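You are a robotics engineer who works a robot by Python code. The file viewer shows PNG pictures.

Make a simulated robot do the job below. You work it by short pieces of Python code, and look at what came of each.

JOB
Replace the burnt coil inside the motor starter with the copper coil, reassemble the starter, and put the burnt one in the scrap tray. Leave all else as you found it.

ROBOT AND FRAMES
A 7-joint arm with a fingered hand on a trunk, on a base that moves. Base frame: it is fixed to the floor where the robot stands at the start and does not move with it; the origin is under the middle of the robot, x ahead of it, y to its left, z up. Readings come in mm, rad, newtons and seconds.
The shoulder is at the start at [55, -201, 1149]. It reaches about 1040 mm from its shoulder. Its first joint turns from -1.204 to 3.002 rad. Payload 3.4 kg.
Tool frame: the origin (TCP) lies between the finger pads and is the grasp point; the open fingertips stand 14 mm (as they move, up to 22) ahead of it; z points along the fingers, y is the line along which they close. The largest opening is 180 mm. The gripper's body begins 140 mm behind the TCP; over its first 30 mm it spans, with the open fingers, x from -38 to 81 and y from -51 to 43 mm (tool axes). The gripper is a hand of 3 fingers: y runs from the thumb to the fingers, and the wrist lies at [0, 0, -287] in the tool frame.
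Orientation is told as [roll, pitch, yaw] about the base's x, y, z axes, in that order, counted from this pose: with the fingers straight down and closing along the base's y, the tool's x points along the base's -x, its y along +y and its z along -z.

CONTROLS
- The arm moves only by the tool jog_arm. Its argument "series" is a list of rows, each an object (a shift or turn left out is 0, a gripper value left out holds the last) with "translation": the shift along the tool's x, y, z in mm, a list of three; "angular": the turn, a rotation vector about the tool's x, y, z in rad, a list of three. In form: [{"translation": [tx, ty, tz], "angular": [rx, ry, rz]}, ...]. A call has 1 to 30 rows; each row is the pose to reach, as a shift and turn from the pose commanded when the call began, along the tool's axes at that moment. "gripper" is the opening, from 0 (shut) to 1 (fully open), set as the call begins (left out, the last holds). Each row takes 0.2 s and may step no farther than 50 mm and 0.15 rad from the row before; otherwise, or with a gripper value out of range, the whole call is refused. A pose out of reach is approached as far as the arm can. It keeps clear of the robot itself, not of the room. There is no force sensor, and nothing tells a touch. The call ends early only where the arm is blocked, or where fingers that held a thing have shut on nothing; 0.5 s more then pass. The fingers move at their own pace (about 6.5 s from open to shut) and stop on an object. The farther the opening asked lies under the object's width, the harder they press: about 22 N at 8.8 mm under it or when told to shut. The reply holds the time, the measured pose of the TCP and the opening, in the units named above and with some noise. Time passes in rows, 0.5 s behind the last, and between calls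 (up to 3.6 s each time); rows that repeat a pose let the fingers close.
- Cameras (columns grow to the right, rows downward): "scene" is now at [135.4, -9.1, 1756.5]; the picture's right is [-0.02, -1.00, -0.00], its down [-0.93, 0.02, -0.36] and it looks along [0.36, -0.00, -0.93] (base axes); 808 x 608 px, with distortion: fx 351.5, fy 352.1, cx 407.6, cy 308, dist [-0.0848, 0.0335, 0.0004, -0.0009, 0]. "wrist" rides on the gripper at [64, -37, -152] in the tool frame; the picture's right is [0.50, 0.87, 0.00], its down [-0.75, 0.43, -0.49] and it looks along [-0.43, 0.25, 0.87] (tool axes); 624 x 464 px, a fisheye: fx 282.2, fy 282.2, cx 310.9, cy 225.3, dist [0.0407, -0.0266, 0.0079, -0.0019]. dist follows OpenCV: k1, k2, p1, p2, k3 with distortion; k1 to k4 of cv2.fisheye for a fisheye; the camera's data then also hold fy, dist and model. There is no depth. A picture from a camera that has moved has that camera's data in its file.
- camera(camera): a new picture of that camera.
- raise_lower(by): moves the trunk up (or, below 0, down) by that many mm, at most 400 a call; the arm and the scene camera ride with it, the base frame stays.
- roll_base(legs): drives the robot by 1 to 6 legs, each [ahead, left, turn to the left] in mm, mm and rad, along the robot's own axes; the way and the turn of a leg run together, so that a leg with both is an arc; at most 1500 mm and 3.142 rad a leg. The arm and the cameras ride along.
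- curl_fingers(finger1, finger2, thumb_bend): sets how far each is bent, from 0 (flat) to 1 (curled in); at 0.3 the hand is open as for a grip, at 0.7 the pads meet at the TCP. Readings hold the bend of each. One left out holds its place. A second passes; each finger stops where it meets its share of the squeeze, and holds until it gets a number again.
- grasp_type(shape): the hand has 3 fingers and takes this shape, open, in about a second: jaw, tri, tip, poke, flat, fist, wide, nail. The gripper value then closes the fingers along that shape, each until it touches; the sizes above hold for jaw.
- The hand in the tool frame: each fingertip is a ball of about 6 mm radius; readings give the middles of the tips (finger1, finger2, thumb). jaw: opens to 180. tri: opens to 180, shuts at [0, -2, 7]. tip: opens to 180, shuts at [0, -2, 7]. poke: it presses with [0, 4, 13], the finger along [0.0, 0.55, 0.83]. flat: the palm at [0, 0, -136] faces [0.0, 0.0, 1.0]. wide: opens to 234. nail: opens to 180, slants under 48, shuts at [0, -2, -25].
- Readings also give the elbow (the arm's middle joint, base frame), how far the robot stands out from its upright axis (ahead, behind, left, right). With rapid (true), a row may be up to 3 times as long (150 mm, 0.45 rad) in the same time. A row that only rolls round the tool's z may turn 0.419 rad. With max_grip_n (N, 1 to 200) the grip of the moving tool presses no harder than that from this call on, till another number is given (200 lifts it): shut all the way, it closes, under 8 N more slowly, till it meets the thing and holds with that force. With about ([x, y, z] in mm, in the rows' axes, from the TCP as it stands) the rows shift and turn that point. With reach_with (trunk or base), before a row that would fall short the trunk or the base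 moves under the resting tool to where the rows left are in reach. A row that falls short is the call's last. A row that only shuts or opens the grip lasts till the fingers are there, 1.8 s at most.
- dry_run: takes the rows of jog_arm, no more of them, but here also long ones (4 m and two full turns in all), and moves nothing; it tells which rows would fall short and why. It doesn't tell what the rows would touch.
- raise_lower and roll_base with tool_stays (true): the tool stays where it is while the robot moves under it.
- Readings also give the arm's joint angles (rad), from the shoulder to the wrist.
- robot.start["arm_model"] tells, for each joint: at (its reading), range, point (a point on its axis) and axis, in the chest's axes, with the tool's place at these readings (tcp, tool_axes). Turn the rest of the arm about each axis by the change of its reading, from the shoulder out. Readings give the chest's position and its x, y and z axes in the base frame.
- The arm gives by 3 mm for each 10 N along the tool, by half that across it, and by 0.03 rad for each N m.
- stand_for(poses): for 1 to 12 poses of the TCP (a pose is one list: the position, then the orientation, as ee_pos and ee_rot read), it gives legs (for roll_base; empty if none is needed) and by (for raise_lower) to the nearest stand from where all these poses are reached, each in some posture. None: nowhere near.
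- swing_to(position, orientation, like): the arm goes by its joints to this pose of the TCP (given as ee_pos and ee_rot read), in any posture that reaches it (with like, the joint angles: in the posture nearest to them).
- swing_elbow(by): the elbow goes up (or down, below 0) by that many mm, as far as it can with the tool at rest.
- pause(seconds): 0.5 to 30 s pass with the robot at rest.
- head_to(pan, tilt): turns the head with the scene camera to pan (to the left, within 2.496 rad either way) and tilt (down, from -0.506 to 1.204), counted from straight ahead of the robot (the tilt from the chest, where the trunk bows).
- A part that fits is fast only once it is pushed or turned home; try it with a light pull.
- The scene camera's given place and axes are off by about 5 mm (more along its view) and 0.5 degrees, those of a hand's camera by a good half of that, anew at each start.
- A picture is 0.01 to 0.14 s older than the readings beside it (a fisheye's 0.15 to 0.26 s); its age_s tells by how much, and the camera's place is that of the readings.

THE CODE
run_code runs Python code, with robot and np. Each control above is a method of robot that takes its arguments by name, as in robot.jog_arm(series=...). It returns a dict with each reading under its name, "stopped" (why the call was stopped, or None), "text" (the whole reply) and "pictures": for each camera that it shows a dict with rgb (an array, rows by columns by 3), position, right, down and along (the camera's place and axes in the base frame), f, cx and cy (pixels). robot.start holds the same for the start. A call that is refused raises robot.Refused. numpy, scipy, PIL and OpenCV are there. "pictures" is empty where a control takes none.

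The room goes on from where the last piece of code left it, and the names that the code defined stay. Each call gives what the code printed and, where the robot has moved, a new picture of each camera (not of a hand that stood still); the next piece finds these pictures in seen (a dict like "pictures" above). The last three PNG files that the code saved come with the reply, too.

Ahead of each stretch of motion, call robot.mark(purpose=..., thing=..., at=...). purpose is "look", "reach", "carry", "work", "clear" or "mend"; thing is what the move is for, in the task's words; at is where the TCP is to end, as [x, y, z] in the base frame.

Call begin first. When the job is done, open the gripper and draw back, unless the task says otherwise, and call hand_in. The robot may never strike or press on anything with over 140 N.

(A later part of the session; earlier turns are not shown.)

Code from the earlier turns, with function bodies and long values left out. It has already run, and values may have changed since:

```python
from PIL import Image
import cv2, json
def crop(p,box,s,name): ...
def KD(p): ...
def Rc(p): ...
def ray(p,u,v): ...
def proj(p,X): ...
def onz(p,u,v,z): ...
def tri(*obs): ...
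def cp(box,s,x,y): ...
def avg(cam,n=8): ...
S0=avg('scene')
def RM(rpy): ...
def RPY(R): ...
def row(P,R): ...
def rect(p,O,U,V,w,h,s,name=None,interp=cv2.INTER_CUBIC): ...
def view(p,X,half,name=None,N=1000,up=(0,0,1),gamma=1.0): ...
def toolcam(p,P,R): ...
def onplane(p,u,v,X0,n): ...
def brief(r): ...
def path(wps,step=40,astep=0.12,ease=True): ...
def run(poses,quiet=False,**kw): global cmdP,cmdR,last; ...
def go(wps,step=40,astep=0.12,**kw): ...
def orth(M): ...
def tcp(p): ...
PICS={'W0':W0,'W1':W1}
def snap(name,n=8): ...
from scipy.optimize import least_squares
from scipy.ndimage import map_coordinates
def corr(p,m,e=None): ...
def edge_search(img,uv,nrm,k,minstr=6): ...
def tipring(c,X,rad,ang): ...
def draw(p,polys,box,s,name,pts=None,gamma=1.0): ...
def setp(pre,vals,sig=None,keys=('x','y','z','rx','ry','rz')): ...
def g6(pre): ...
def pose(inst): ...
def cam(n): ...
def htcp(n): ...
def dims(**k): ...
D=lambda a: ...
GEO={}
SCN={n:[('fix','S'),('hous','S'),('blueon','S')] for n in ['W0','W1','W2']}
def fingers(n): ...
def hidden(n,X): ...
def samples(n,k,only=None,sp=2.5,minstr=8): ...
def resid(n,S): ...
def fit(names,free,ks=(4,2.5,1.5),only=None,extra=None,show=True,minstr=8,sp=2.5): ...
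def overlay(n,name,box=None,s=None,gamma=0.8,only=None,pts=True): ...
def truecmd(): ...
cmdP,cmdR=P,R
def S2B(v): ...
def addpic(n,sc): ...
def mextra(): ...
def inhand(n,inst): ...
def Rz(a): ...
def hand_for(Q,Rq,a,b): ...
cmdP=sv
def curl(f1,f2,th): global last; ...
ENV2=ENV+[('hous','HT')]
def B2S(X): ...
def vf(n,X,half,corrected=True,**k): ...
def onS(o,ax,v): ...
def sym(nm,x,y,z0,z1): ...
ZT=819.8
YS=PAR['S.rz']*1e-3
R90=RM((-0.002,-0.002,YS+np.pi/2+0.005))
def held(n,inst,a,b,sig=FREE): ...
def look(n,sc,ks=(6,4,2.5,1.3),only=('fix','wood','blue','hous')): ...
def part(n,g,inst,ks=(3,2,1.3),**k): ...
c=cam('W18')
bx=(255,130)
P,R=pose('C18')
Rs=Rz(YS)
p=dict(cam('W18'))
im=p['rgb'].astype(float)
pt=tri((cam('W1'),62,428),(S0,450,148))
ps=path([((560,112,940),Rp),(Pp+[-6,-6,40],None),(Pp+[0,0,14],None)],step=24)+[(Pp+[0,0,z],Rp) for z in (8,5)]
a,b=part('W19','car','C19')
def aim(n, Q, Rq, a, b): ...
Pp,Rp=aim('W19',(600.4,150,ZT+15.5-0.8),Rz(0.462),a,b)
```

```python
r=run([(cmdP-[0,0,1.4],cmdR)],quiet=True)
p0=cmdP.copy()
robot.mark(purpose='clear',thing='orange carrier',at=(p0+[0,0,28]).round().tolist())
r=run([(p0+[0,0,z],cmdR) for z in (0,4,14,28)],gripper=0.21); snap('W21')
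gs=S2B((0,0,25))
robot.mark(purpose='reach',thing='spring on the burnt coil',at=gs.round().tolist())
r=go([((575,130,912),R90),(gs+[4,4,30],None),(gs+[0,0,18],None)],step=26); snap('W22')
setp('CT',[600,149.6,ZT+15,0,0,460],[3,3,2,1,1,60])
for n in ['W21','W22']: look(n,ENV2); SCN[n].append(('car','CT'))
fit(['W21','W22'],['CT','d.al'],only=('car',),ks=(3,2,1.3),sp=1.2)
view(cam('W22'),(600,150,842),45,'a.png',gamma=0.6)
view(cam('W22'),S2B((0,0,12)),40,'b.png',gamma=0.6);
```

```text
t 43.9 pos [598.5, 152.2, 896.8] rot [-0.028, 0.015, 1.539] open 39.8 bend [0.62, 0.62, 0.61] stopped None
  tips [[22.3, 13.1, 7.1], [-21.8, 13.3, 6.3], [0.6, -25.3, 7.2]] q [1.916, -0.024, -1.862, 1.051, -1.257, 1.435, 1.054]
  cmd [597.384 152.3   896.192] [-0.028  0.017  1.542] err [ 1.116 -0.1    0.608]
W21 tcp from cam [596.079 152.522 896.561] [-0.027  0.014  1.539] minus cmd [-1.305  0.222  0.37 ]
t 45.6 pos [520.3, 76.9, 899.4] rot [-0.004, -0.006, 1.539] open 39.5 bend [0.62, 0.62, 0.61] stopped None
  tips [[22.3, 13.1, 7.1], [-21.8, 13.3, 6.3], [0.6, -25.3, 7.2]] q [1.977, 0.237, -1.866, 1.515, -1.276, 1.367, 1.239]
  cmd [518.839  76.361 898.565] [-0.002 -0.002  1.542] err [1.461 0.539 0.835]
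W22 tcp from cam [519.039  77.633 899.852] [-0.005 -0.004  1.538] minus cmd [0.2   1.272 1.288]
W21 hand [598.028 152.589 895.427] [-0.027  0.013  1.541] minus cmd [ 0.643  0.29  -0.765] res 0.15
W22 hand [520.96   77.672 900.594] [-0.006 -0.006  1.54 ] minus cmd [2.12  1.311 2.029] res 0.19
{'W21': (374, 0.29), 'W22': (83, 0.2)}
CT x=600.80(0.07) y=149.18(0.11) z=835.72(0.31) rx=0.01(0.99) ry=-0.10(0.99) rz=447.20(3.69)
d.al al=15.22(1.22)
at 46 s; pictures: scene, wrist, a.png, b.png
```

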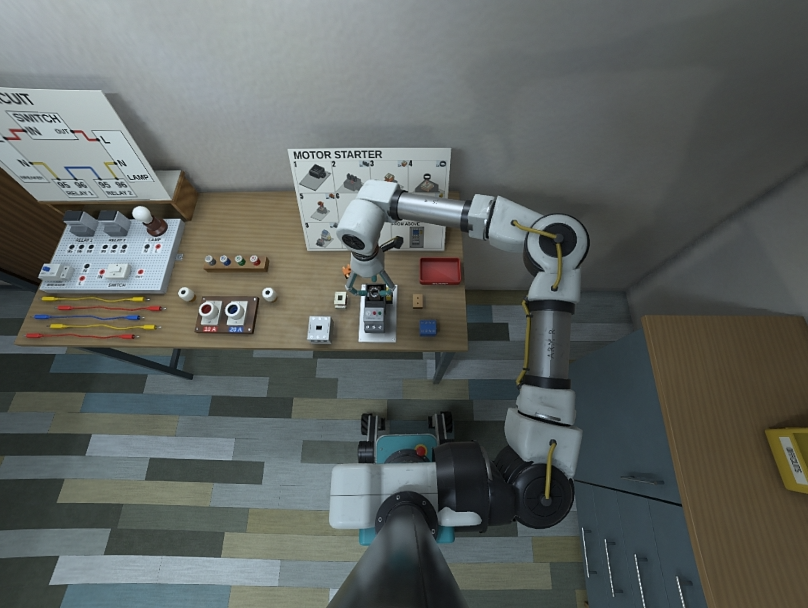

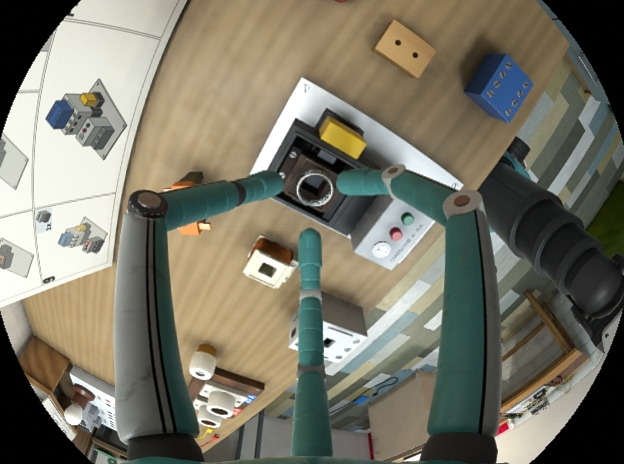

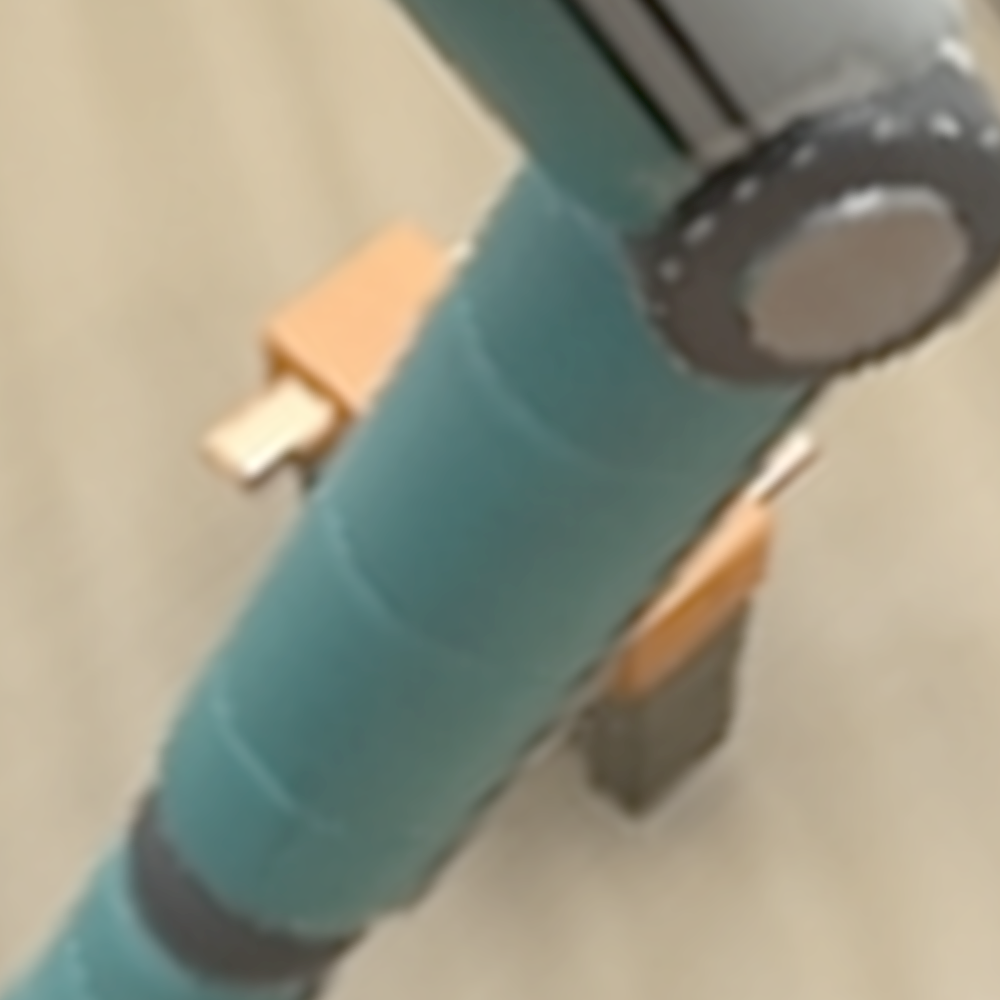

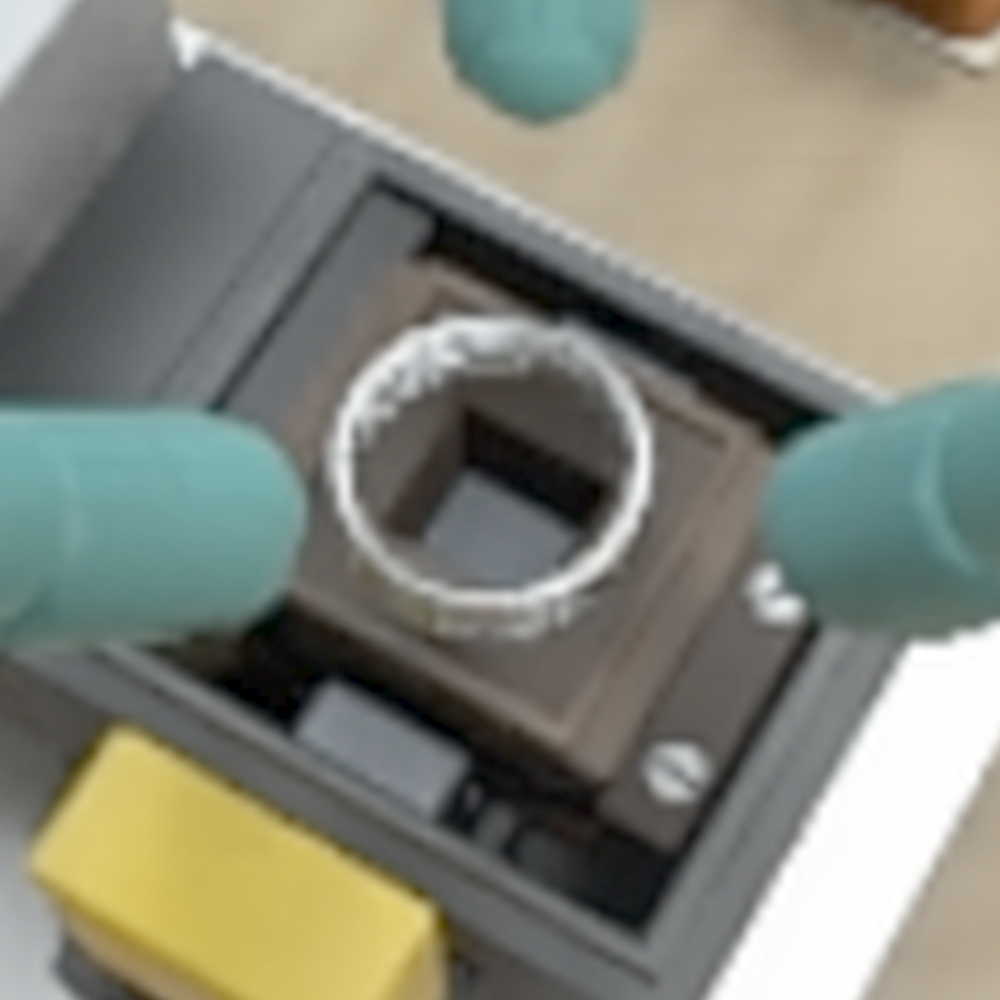

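```python
f22=vf('W22',S2B((0,0,12)),40); f19=vf('W19',S2B((0,0,5)),45)
o22=[f22(*q) for q in [(340,462),(381,362),(490,321),(600,362),(646,465),(600,562),(490,601),(385,563)]]
o19=[f19(*q) for q in [(368,405),(410,320),(510,290),(610,328),(648,410),(603,482),(505,507),(405,475)]]
def circfit(obs,x0,fix=()):
    def fun(x):
        return [np.linalg.norm(onz(*o,x[2])[:2]-x[:2])-x[3] for o in obs]+[(x[i]-x0[i])*100 for i in fix]
    s=least_squares(fun,x0); print('circle',s.x,'res',np.abs(s.fun).max().round(2)); return s.x
sp0=circfit(o22+o19,[*S2B((0,0,18)),12]); print(B2S(sp0[:3]))
for n,a_,b_ in [('flange +x-y',(604,778),(284,634)),('flange +x+y',(783,450),(650,680)),('flange -x+y',(400,262),(704,326)),('rim in -x+y',(455,285),(680,357)),('rim in +x+y',(728,437),(640,606)),('rim in +x-y',(548,718),(325,565)),('hole -x+y',(467,403),(587,410)),('leg-y -x outer',(293,740),(283,450)),('leg-y +x outer',(430,815),(249,567)),('pocket -x+y',(378,173),(800,318)),('pocket +x-y',(647,930),(718,808))]:
    X,e=tri(f22(*a_),f19(*b_)); print(n,B2S(X),e)
p=dict(cam('W22')); p['rgb']=np.clip(p['rgb']*2.,0,255).astype(np.uint8)
def grid(im,s,half,name,st=10):
    im=np.ascontiguousarray(im)
    for k in np.arange(-half,half+.1,st):
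        for l in np.arange(-half,half+.1,st):
            cv2.drawMarker(im,(int((k+half)*s),int((l+half)*s)),(255,0,0),cv2.MARKER_CROSS,9 if (k or l) else 25,1)
    Image.fromarray(im).save(name)
def plan(n,z,name,half=40,gain=2.,ctr=None,s=None):
    p=dict(cam(n)); p['rgb']=np.clip(p['rgb']*gain,0,255).astype(np.uint8); s=s or 480/half
    O=(S2B((0,0,z)) if ctr is None else np.array([ctr[0],ctr[1],z]))+Rs@[half,half,0]
    grid(rect(p,O,Rs@[0,-1,0],Rs@[-1,0,0],2*half,2*half,s),s,half,name)
plan('W22',10,'a.png'); plan('W19',10,'b.png')
```

```text
circle [517.907  76.725 874.85   11.792] res 0.45
[-0.944  0.332 19.285]
flange +x-y [ 18.478 -14.839   7.635] [0.5, 0.5]
flange +x+y [17.306 16.539  8.335] [0.5, 0.5]
flange -x+y [-18.866  15.105  10.035] [0.4, 0.4]
rim in -x+y [-12.622  13.917  13.435] [0.0, 0.0]
rim in +x+y [12.877 14.387 11.635] [0.1, 0.1]
rim in +x-y [ 12.11  -12.955   8.935] [0.1, 0.1]
hole -x+y [-7.062  6.402 10.835] [0.1, 0.1]
leg-y -x outer [ -6.679 -22.402  -2.365] [0.0, 0.0]
leg-y +x outer [  6.52  -22.151  -2.465] [0.2, 0.2]
pocket -x+y [-26.872  23.937   3.935] [0.2, 0.2]
pocket +x-y [ 16.393   5.202 -35.065] [20.7, 20.7]
at 46 s; pictures: a.png, b.png
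```

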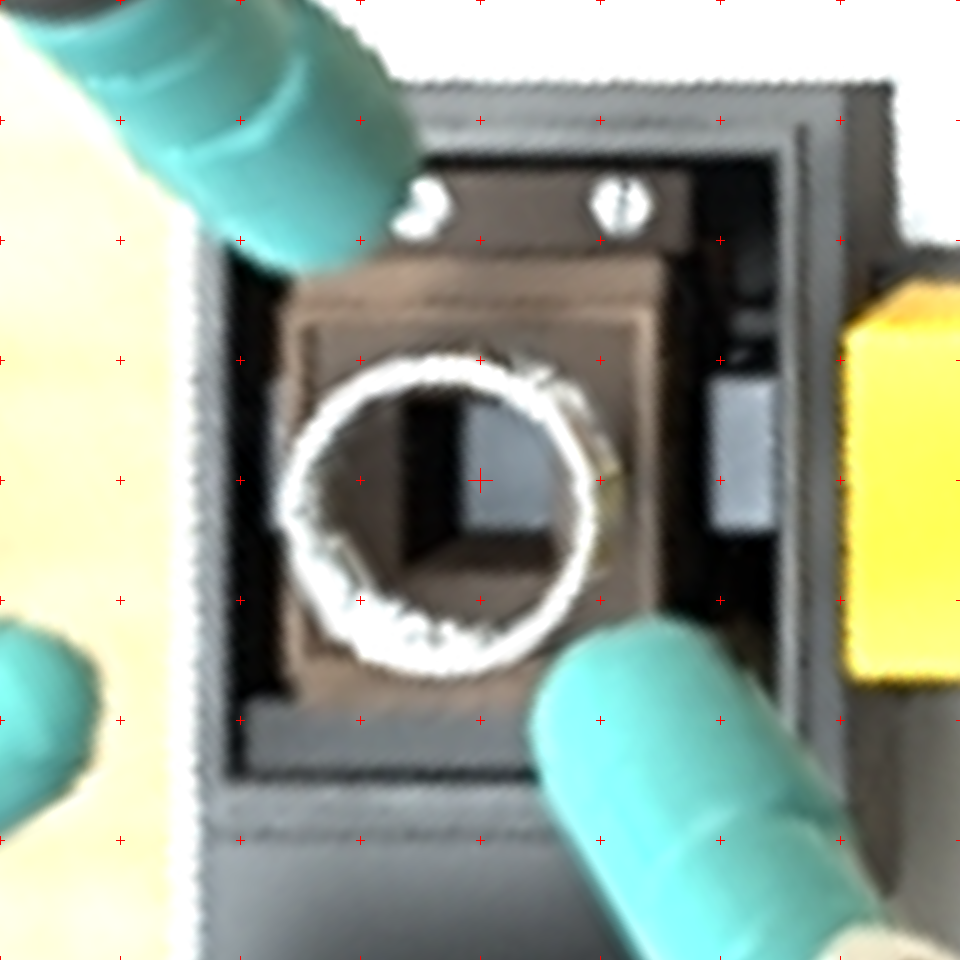

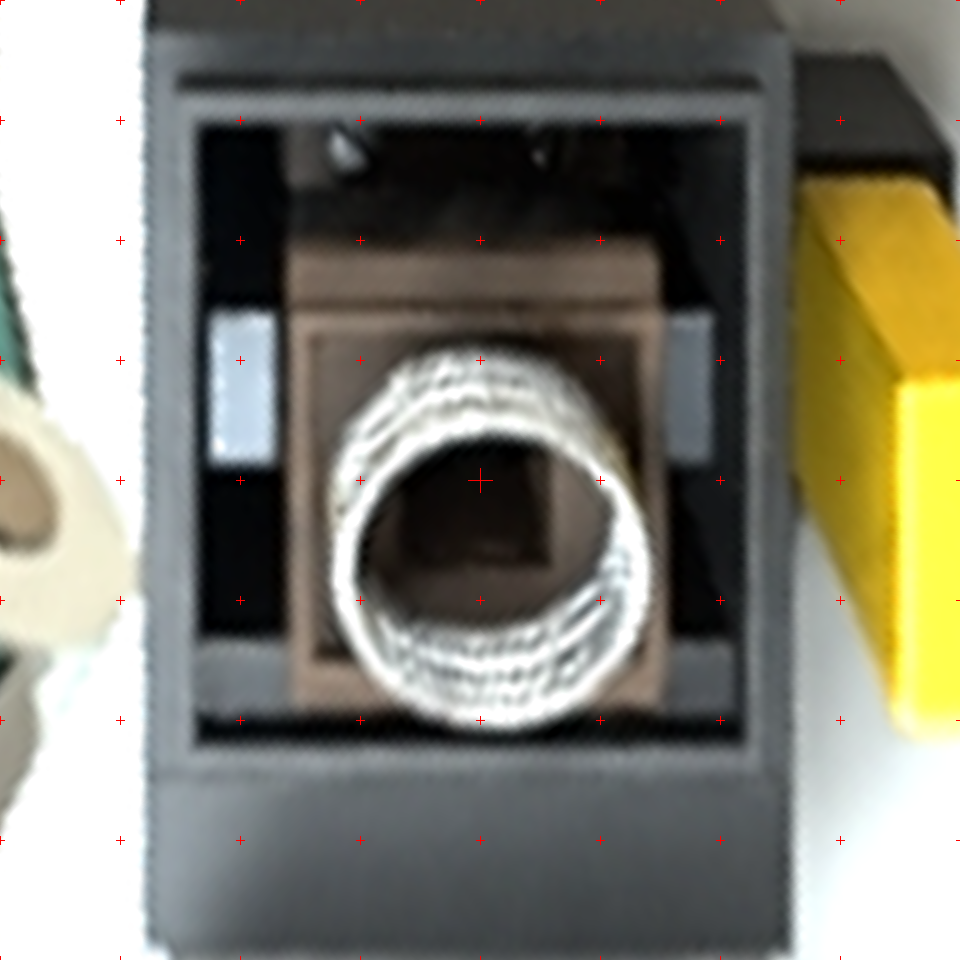

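```python
dims(ix=26.9,iy=23.4,mz=3.9)
_fix=GEO['fix']
GEO['rim']=lambda:[sym('_rimin',D('ix'),D('iy'),D('mz')-.01,D('mz'))]
snap('W22b'); look('W22b',ENV2)
gs=np.r_[sp0[:2],S2B((0,0,24.5))[2]]
e=np.array([0.9,0.4,0.3])
r=run([(gs-e+[0,0,z],R90) for z in (11,5,1.5,0)]); snap('W23'); look('W23',ENV2)
print(htcp('W23')[0]-gs)
crop(PICS['W23'],(255,140,365,250),9,'a.png')
```

```text
W22b tcp from cam [519.039  77.633 899.852] [-0.005 -0.004  1.538] minus cmd [0.2   1.272 1.288]
W22b hand [520.958  77.672 900.6  ] [-0.006 -0.006  1.54 ] minus cmd [2.118 1.312 2.035] res 0.2
t 46.8 pos [516.9, 76.4, 879.6] rot [-0.004, -0.004, 1.539] open 39.5 bend [0.62, 0.62, 0.61] stopped None
  tips [[22.3, 13.1, 7.1], [-21.8, 13.3, 6.3], [0.6, -25.3, 7.2]] q [1.951, 0.236, -1.881, 1.525, -1.3, 1.34, 1.25]
  cmd [517.007  76.325 879.765] [-0.002 -0.002  1.542] err [-0.107  0.075 -0.165]
W23 tcp from cam [516.655  76.933 877.985] [-0.002 -0.004  1.538] minus cmd [-0.352  0.609 -1.78 ]
W23 hand [518.117  75.809 879.332] [-0.001 -0.005  1.54 ] minus cmd [ 1.11  -0.515 -0.432] res 0.14
[ 0.21  -0.915 -0.732]
at 47 s; pictures: scene, wrist, a.png
```

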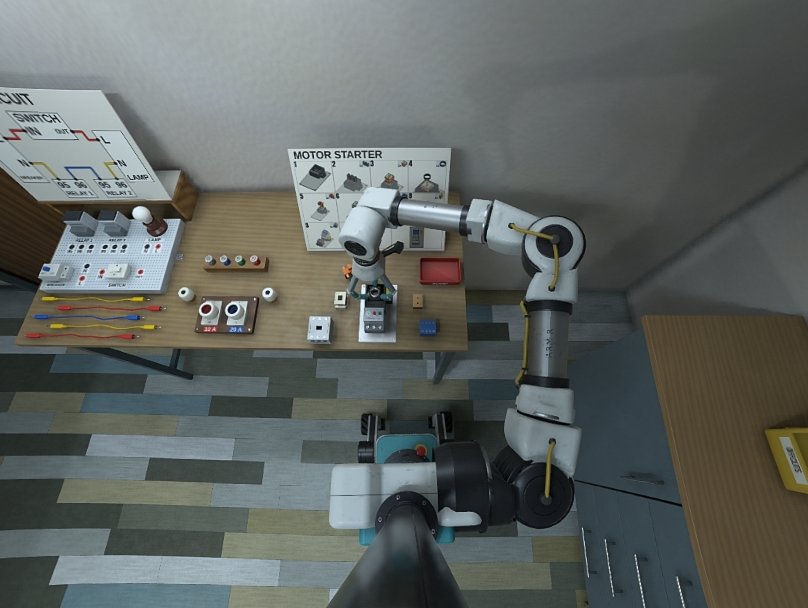

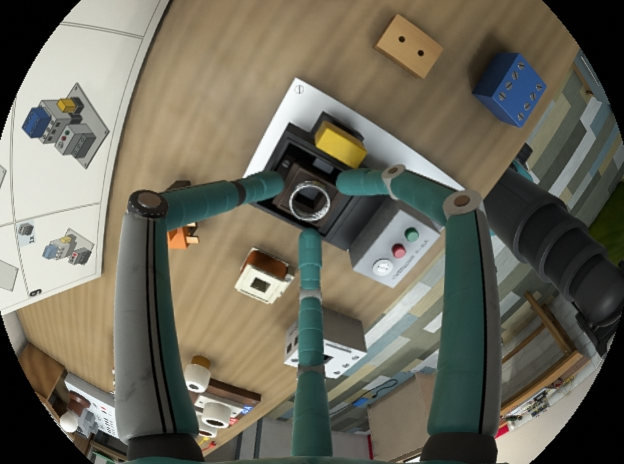

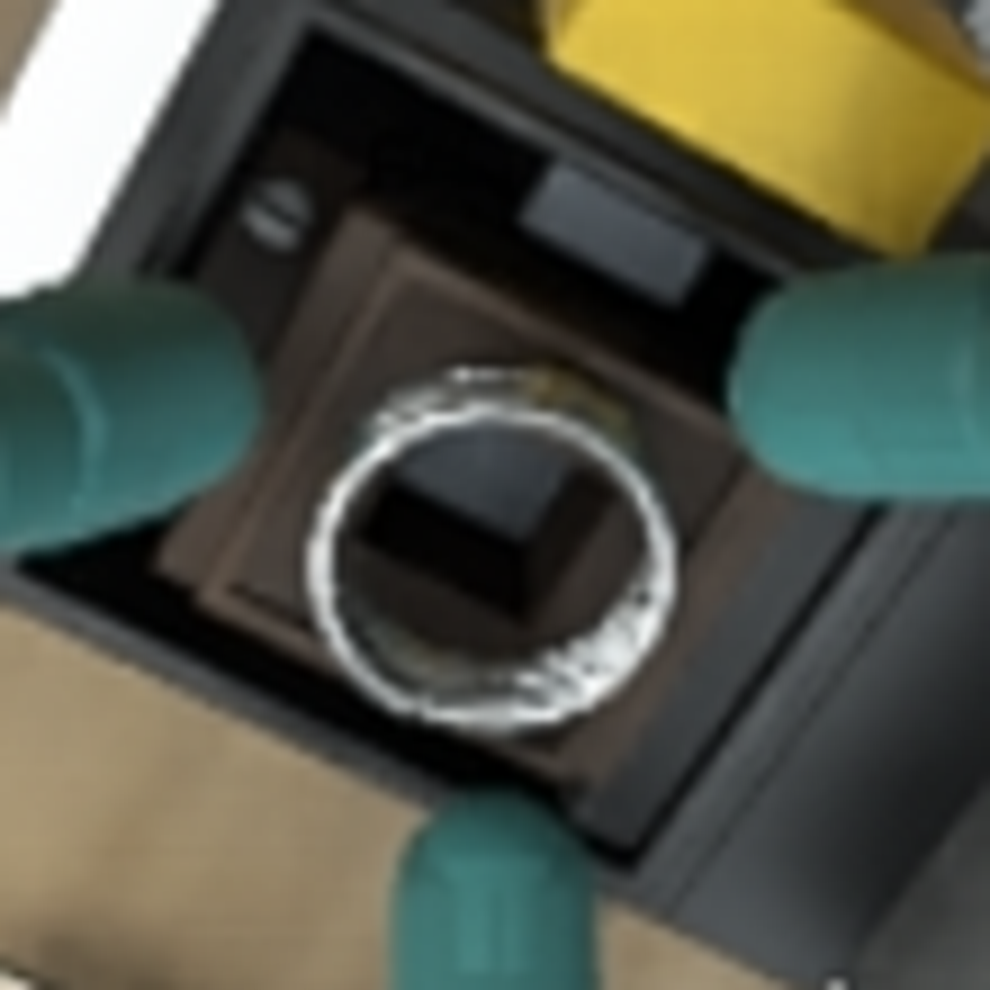

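```python
p=cmdP+[0,0.9,0.9]
r=run([(p,cmdR)]*6,gripper=0.0,max_grip_n=5); snap('W24'); look('W24',ENV2)
crop(PICS['W24'],(255,140,365,250),9,'a.png')
```

```text
t 48.1 pos [517.7, 78.2, 879.6] rot [-0.004, -0.004, 1.539] open 26.8 bend [0.64, 0.64, 0.64] stopped None
  tips [[18.4, 9.4, 7.3], [-16.5, 9.2, 7.1], [-0.6, -17.0, 5.8]] q [1.953, 0.232, -1.88, 1.524, -1.299, 1.342, 1.253]
  cmd [517.007  77.225 880.665] [-0.002 -0.002  1.542] err [ 0.693  0.975 -1.065]
W24 tcp from cam [515.745  78.656 879.751] [-0.002 -0.004  1.54 ] minus cmd [-1.262  1.431 -0.914]
W24 hand [517.302  77.352 879.273] [-0.001 -0.005  1.54 ] minus cmd [ 0.295  0.127 -1.392] res 0.15
at 49 s; pictures: scene, wrist, a.png
```

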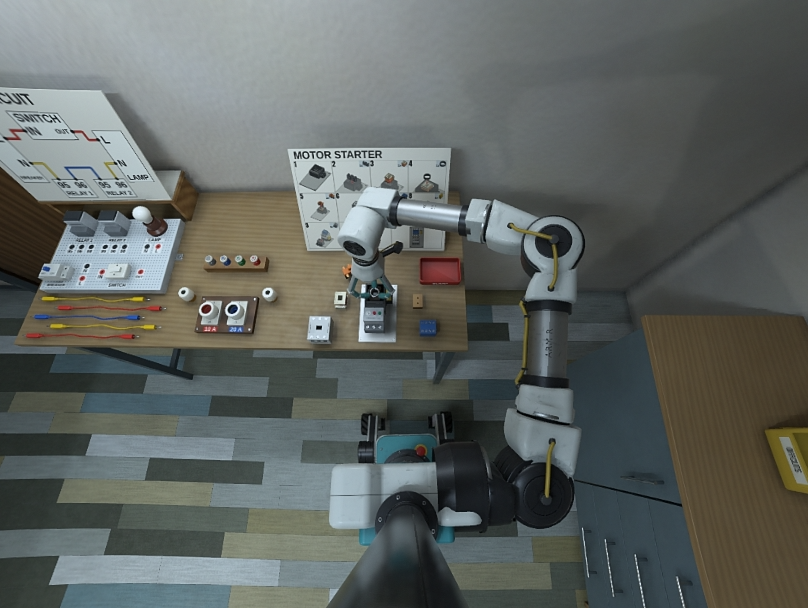

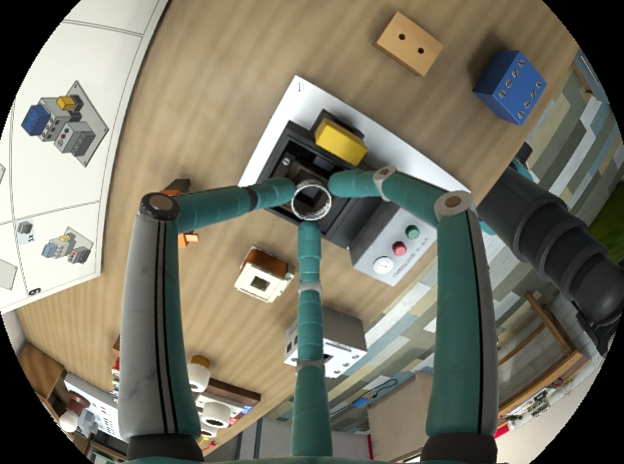

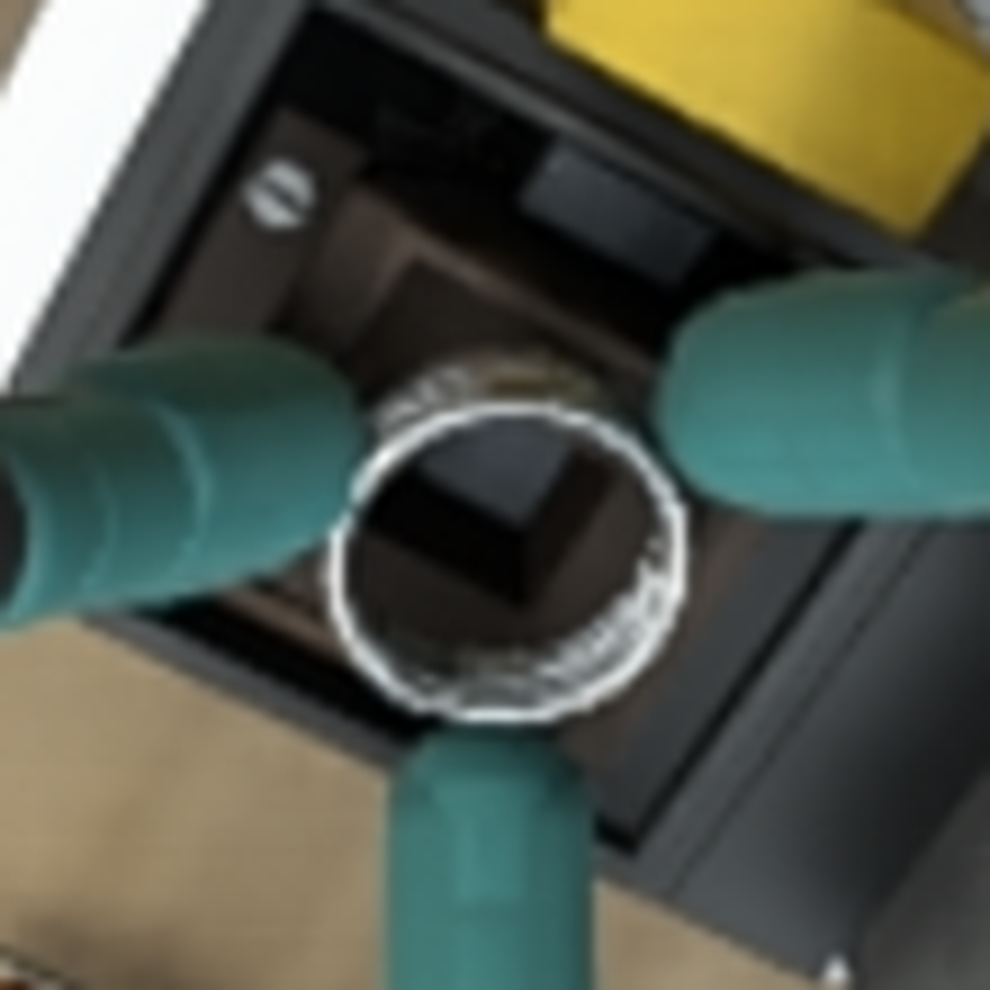

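```python
p0=cmdP.copy()
robot.mark(purpose='carry',thing='spring, set aside on the table',at=[605,45,834])
r=run([(p0+[0,0,z],cmdR) for z in (0.6,1.2,1.8,2.6,4,7,12,18)]); snap('W25'); look('W25',ENV2)
crop(PICS['W25'],(255,140,365,250),9,'a.png')
```

```text
t 51.4 pos [516.9, 76.9, 898.5] rot [-0.004, -0.006, 1.539] open 26.9 bend [0.64, 0.64, 0.64] stopped None
  tips [[18.4, 9.4, 7.3], [-16.5, 9.2, 7.1], [-0.6, -17.0, 5.8]] q [1.974, 0.237, -1.862, 1.524, -1.281, 1.367, 1.248]
  cmd [517.007  77.225 898.665] [-0.002 -0.002  1.542] err [-0.107 -0.325 -0.165]
W25 tcp from cam [516.09   76.537 898.727] [-0.004 -0.003  1.539] minus cmd [-0.917 -0.687  0.062]
W25 hand [517.22   76.976 897.836] [-0.004 -0.005  1.54 ] minus cmd [ 0.213 -0.248 -0.829] res 0.17
at 52 s; pictures: scene, wrist, a.png
```

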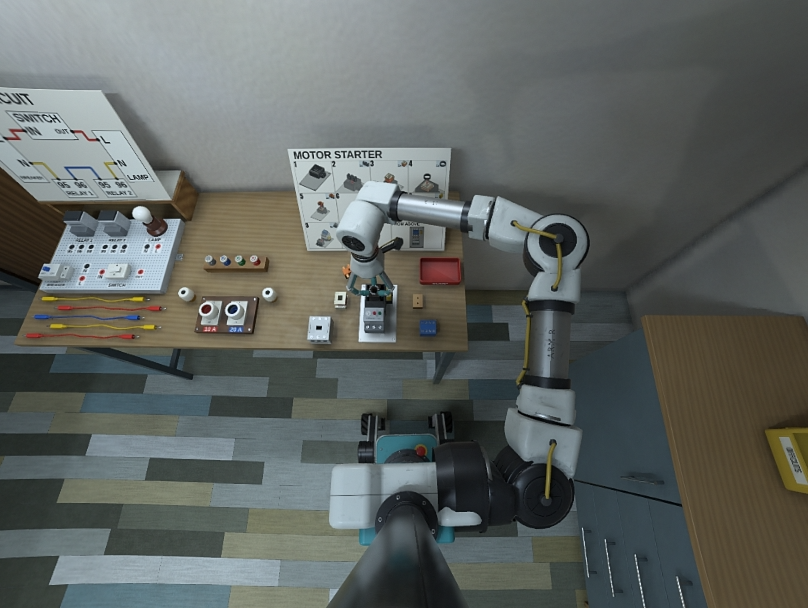

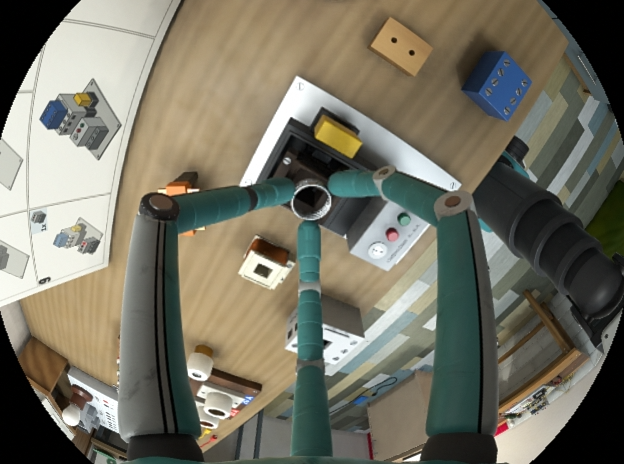

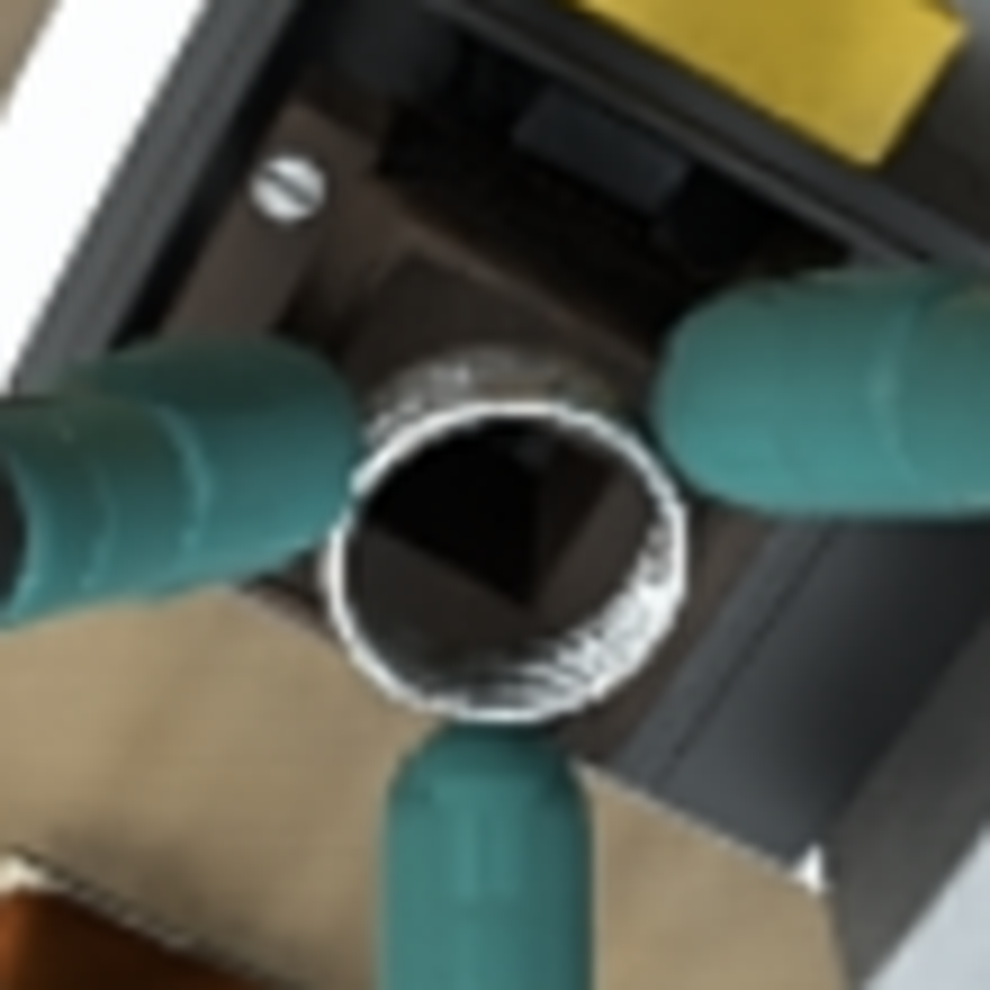

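```python
from scipy.optimize import minimize
def ringfit(n,X0,r=11.8,R=np.eye(3),freez=False):
    c=cam(n); im=PICS[n]['rgb'].astype(float).min(2); an=np.linspace(0,2*np.pi,120,endpoint=False); u=np.stack([np.cos(an),np.sin(an),0*an],1)@R.T
    x=np.zeros(3)
    for sg in (2,1,0.5):
        g=cv2.GaussianBlur(im,(0,0),sg)
        def f(v):
            uv=proj(c,X0+R@(v*[1,1,freez and sg<2])+r*u); return -map_coordinates(g,[uv[:,1],uv[:,0]],order=3,prefilter=False).mean()
        x=minimize(f,x,method='Nelder-Mead',options=dict(initial_simplex=x+np.r_[np.zeros((1,3)),np.eye(3)*0.6],xatol=1e-3)).x*[1,1,freez and sg<2]
    return X0+R@x
for n in ['W22','W23','W24','W25']:
    P,R=htcp(n); X0=sp0[:3]+[0,0,18.5*(n=='W25')]
    for fz in (False,True):
        X=ringfit(n,X0,freez=fz); t=R.T@(X-P); print(n,fz,'S',B2S(X),'tool',t,'tip dist',[np.linalg.norm(np.array(q[:2])-t[:2]).round(1) for q in PICS[n]['r']['fingertips']])
P,R=htcp('W24'); print([B2S(P+R@np.array(q)) for q in PICS['W24']['r']['fingertips']])
plan('W24',10,'a.png',gain=3,half=30); plan('W25',28.5,'b.png',gain=3,half=30)
S3=avg('scene',10); crop(S3,(350,268,400,318),20,'c.png')
```

```text
W22 False S [-0.822  0.128 19.285] tool [ 1.397  3.062 25.717] tip dist [np.float64(23.2), np.float64(25.4), np.float64(28.4)]
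W22 True S [-1.578  1.397 15.595] tool [ 0.147  3.836 29.41 ] tip dist [np.float64(24.0), np.float64(23.9), np.float64(29.1)]
W23 False S [-0.686 -0.154 19.285] tool [-0.4   -0.014  4.484] tip dist [np.float64(26.2), np.float64(25.2), np.float64(25.3)]
W23 True S [-1.463  1.293 15.729] tool [-1.832  0.763  8.047] tip dist [np.float64(27.1), np.float64(23.6), np.float64(26.2)]
W24 False S [-2.26   0.522 19.285] tool [0.435 0.698 4.419] tip dist [np.float64(20.0), np.float64(18.9), np.float64(17.7)]
W24 True S [-3.085  1.913 15.844] tool [-0.943  1.522  7.866] tip dist [np.float64(20.9), np.float64(17.3), np.float64(18.5)]
W25 False S [-2.162  0.131 37.785] tool [0.45  0.541 4.481] tip dist [np.float64(20.0), np.float64(19.0), np.float64(17.6)]
W25 True S [-3.005  1.599 34.145] tool [-1.003  1.394  8.126] tip dist [np.float64(21.0), np.float64(17.4), np.float64(18.4)]
[array([-10.894, -17.461,  16.307]), array([-10.819,  17.439,  16.673]), array([15.436,  1.627, 17.935])]
at 55 s; pictures: a.png, b.png, c.png
```

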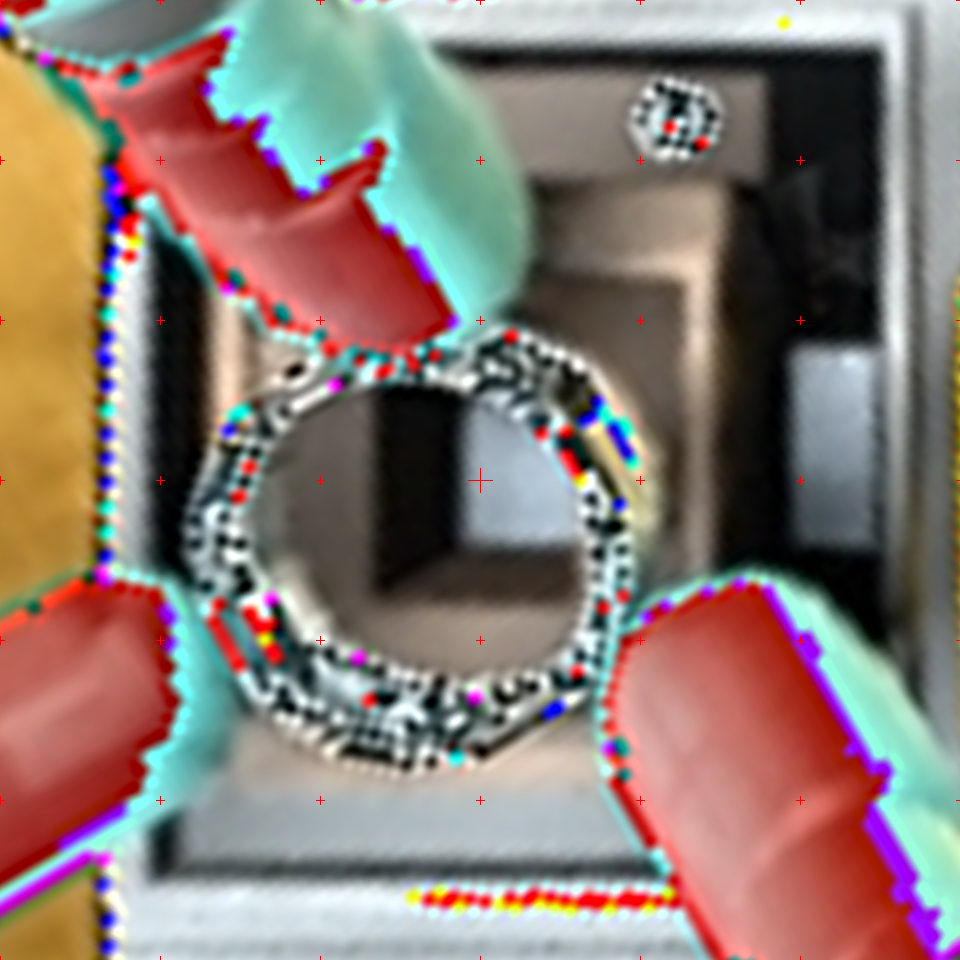

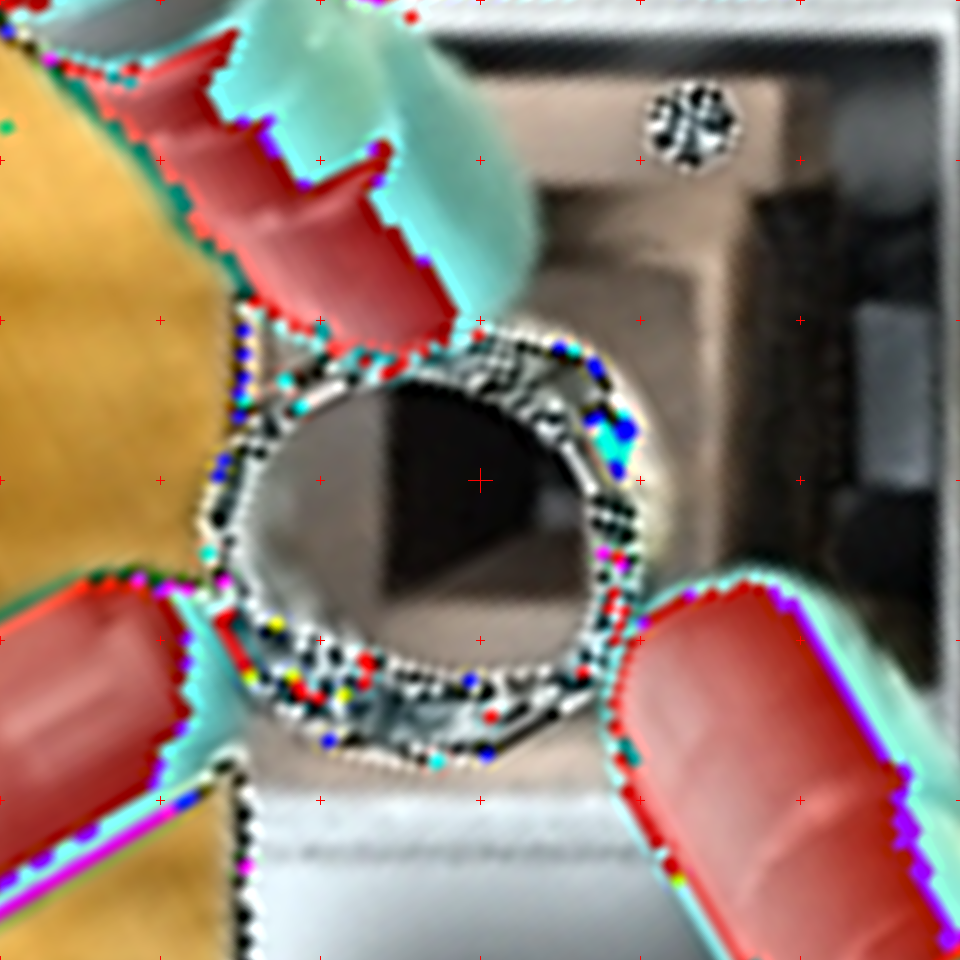

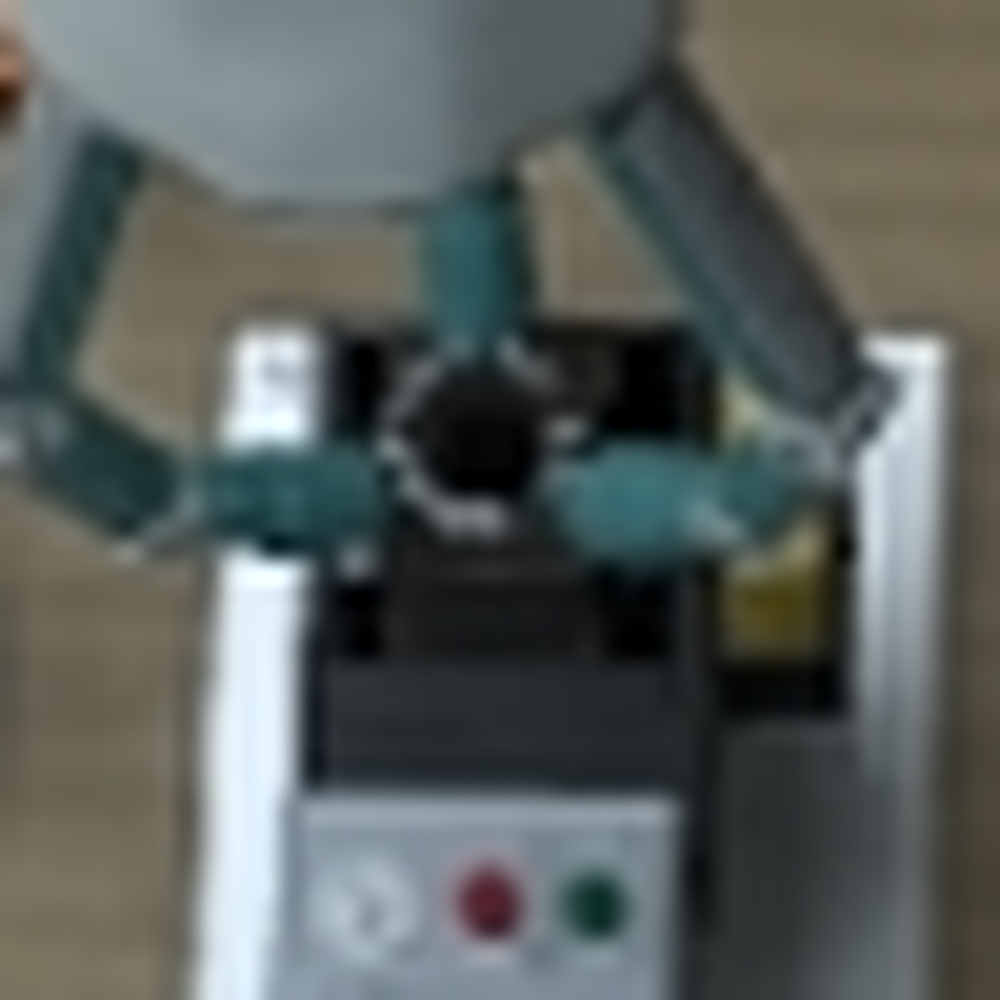

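```python
robot.mark(purpose='mend',thing='spring, with the burnt coil set back',at=(p0+[0.5,0.3,0.5]).round().tolist())
r=run([(p0+[0.5,0.1,z],cmdR) for z in (16,14,12,9,6,3,1,0)]); snap('W26'); look('W26',ENV2)
crop(PICS['W26'],(255,140,365,250),9,'a.png')
```

```text
t 57.4 pos [517.2, 78.0, 880.9] rot [-0.004, -0.004, 1.539] open 26.9 bend [0.64, 0.65, 0.64] stopped None
  tips [[18.4, 9.4, 7.3], [-16.5, 9.2, 7.1], [-0.6, -17.0, 5.8]] q [1.95, 0.232, -1.876, 1.52, -1.3, 1.346, 1.251]
  cmd [517.507  77.325 880.665] [-0.002 -0.002  1.542] err [-0.307  0.675  0.235]
W26 tcp from cam [517.269  79.683 880.759] [-0.002 -0.004  1.538] minus cmd [-0.238  2.359  0.095]
W26 hand [518.203  77.847 879.621] [-0.002 -0.005  1.54 ] minus cmd [ 0.696  0.522 -1.044] res 0.14
at 58 s; pictures: scene, wrist, a.png
```

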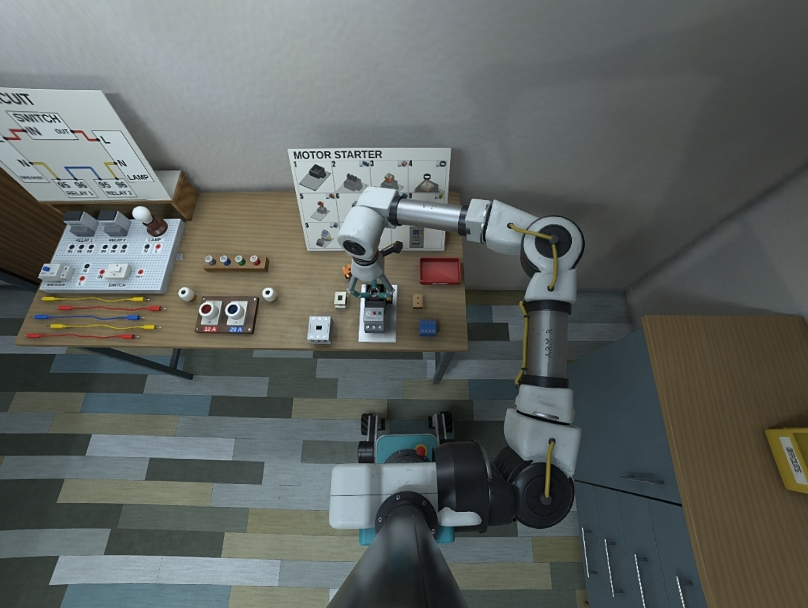

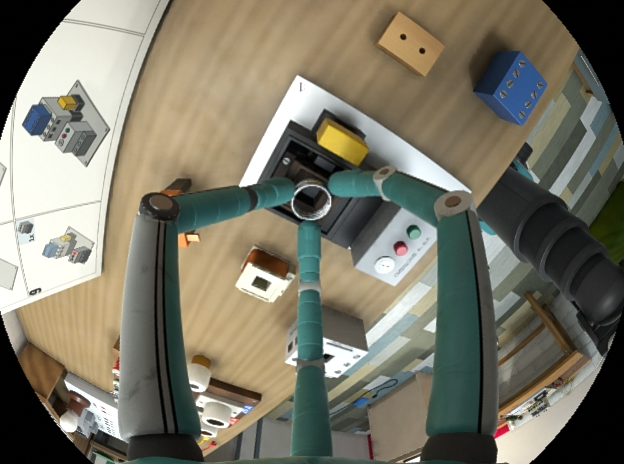

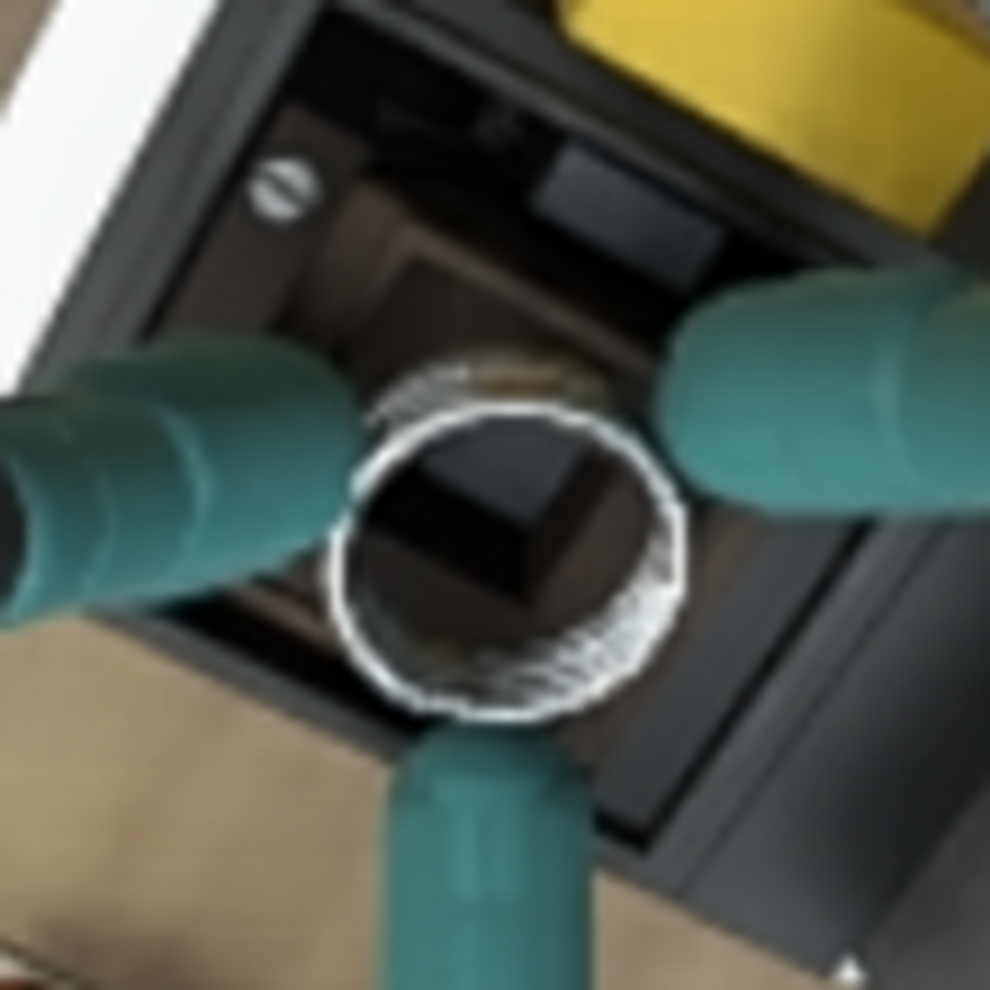

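```python
p1=cmdP.copy()
r=run([(p1+[0,0,0.1],cmdR),(p1+[0,0,0.2],cmdR),(p1+[0,0,0.4],cmdR),(p1+[-0.3,-0.6,1.5],cmdR),(p1+[-0.6,-1.0,2.2],cmdR)],gripper=0.2); snap('W27'); look('W27',ENV2)
P,R=htcp('W27'); X=ringfit('W27',sp0[:3]); print('S',B2S(X),'tool',R.T@(X-P))
crop(PICS['W27'],(255,140,365,250),9,'a.png')
p=dict(cam('W13')); p['rgb']=np.clip(p['rgb']*1.6,0,255).astype(np.uint8)
an=np.linspace(0,2*np.pi,60); cir=lambda c,r:np.array(c)+r*np.stack([np.cos(an),np.sin(an),0*an],1)
draw(p,[cir(S2B((-0.8,0.2,9.8)),12.5),np.array([S2B(v) for v in [(-14.5,15.8,11.3),(-14.5,-15.2,11.3),(14.5,-15.2,11.3)]]),np.array([S2B(v) for v in [(0,15.8,9.8),(-19,15.8,9.8),(-19,-15.2,9.8),(0,-15.2,9.8)]])],(30,190,90,245),16,'b.png');
```

```text
t 62.1 pos [516.9, 78.1, 881.8] rot [-0.004, -0.004, 1.539] open 36.4 bend [0.62, 0.62, 0.62] stopped None
  tips [[21.2, 11.5, 6.9], [-21.9, 11.7, 6.8], [-0.1, -24.5, 6.4]] q [1.953, 0.236, -1.874, 1.525, -1.3, 1.347, 1.253]
  cmd [516.907  76.325 882.865] [-0.002 -0.002  1.542] err [-0.007  1.775 -1.065]
W27 tcp from cam [515.889  77.209 882.176] [-0.004 -0.004  1.538] minus cmd [-1.018  0.885 -0.689]
W27 hand [517.411  76.572 881.054] [-0.004 -0.005  1.54 ] minus cmd [ 0.504  0.247 -1.81 ] res 0.14
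S [-0.598  0.67  19.285] tool [-0.472 -0.817  6.21 ]
at 62 s; pictures: scene, wrist, a.png, b.png
```

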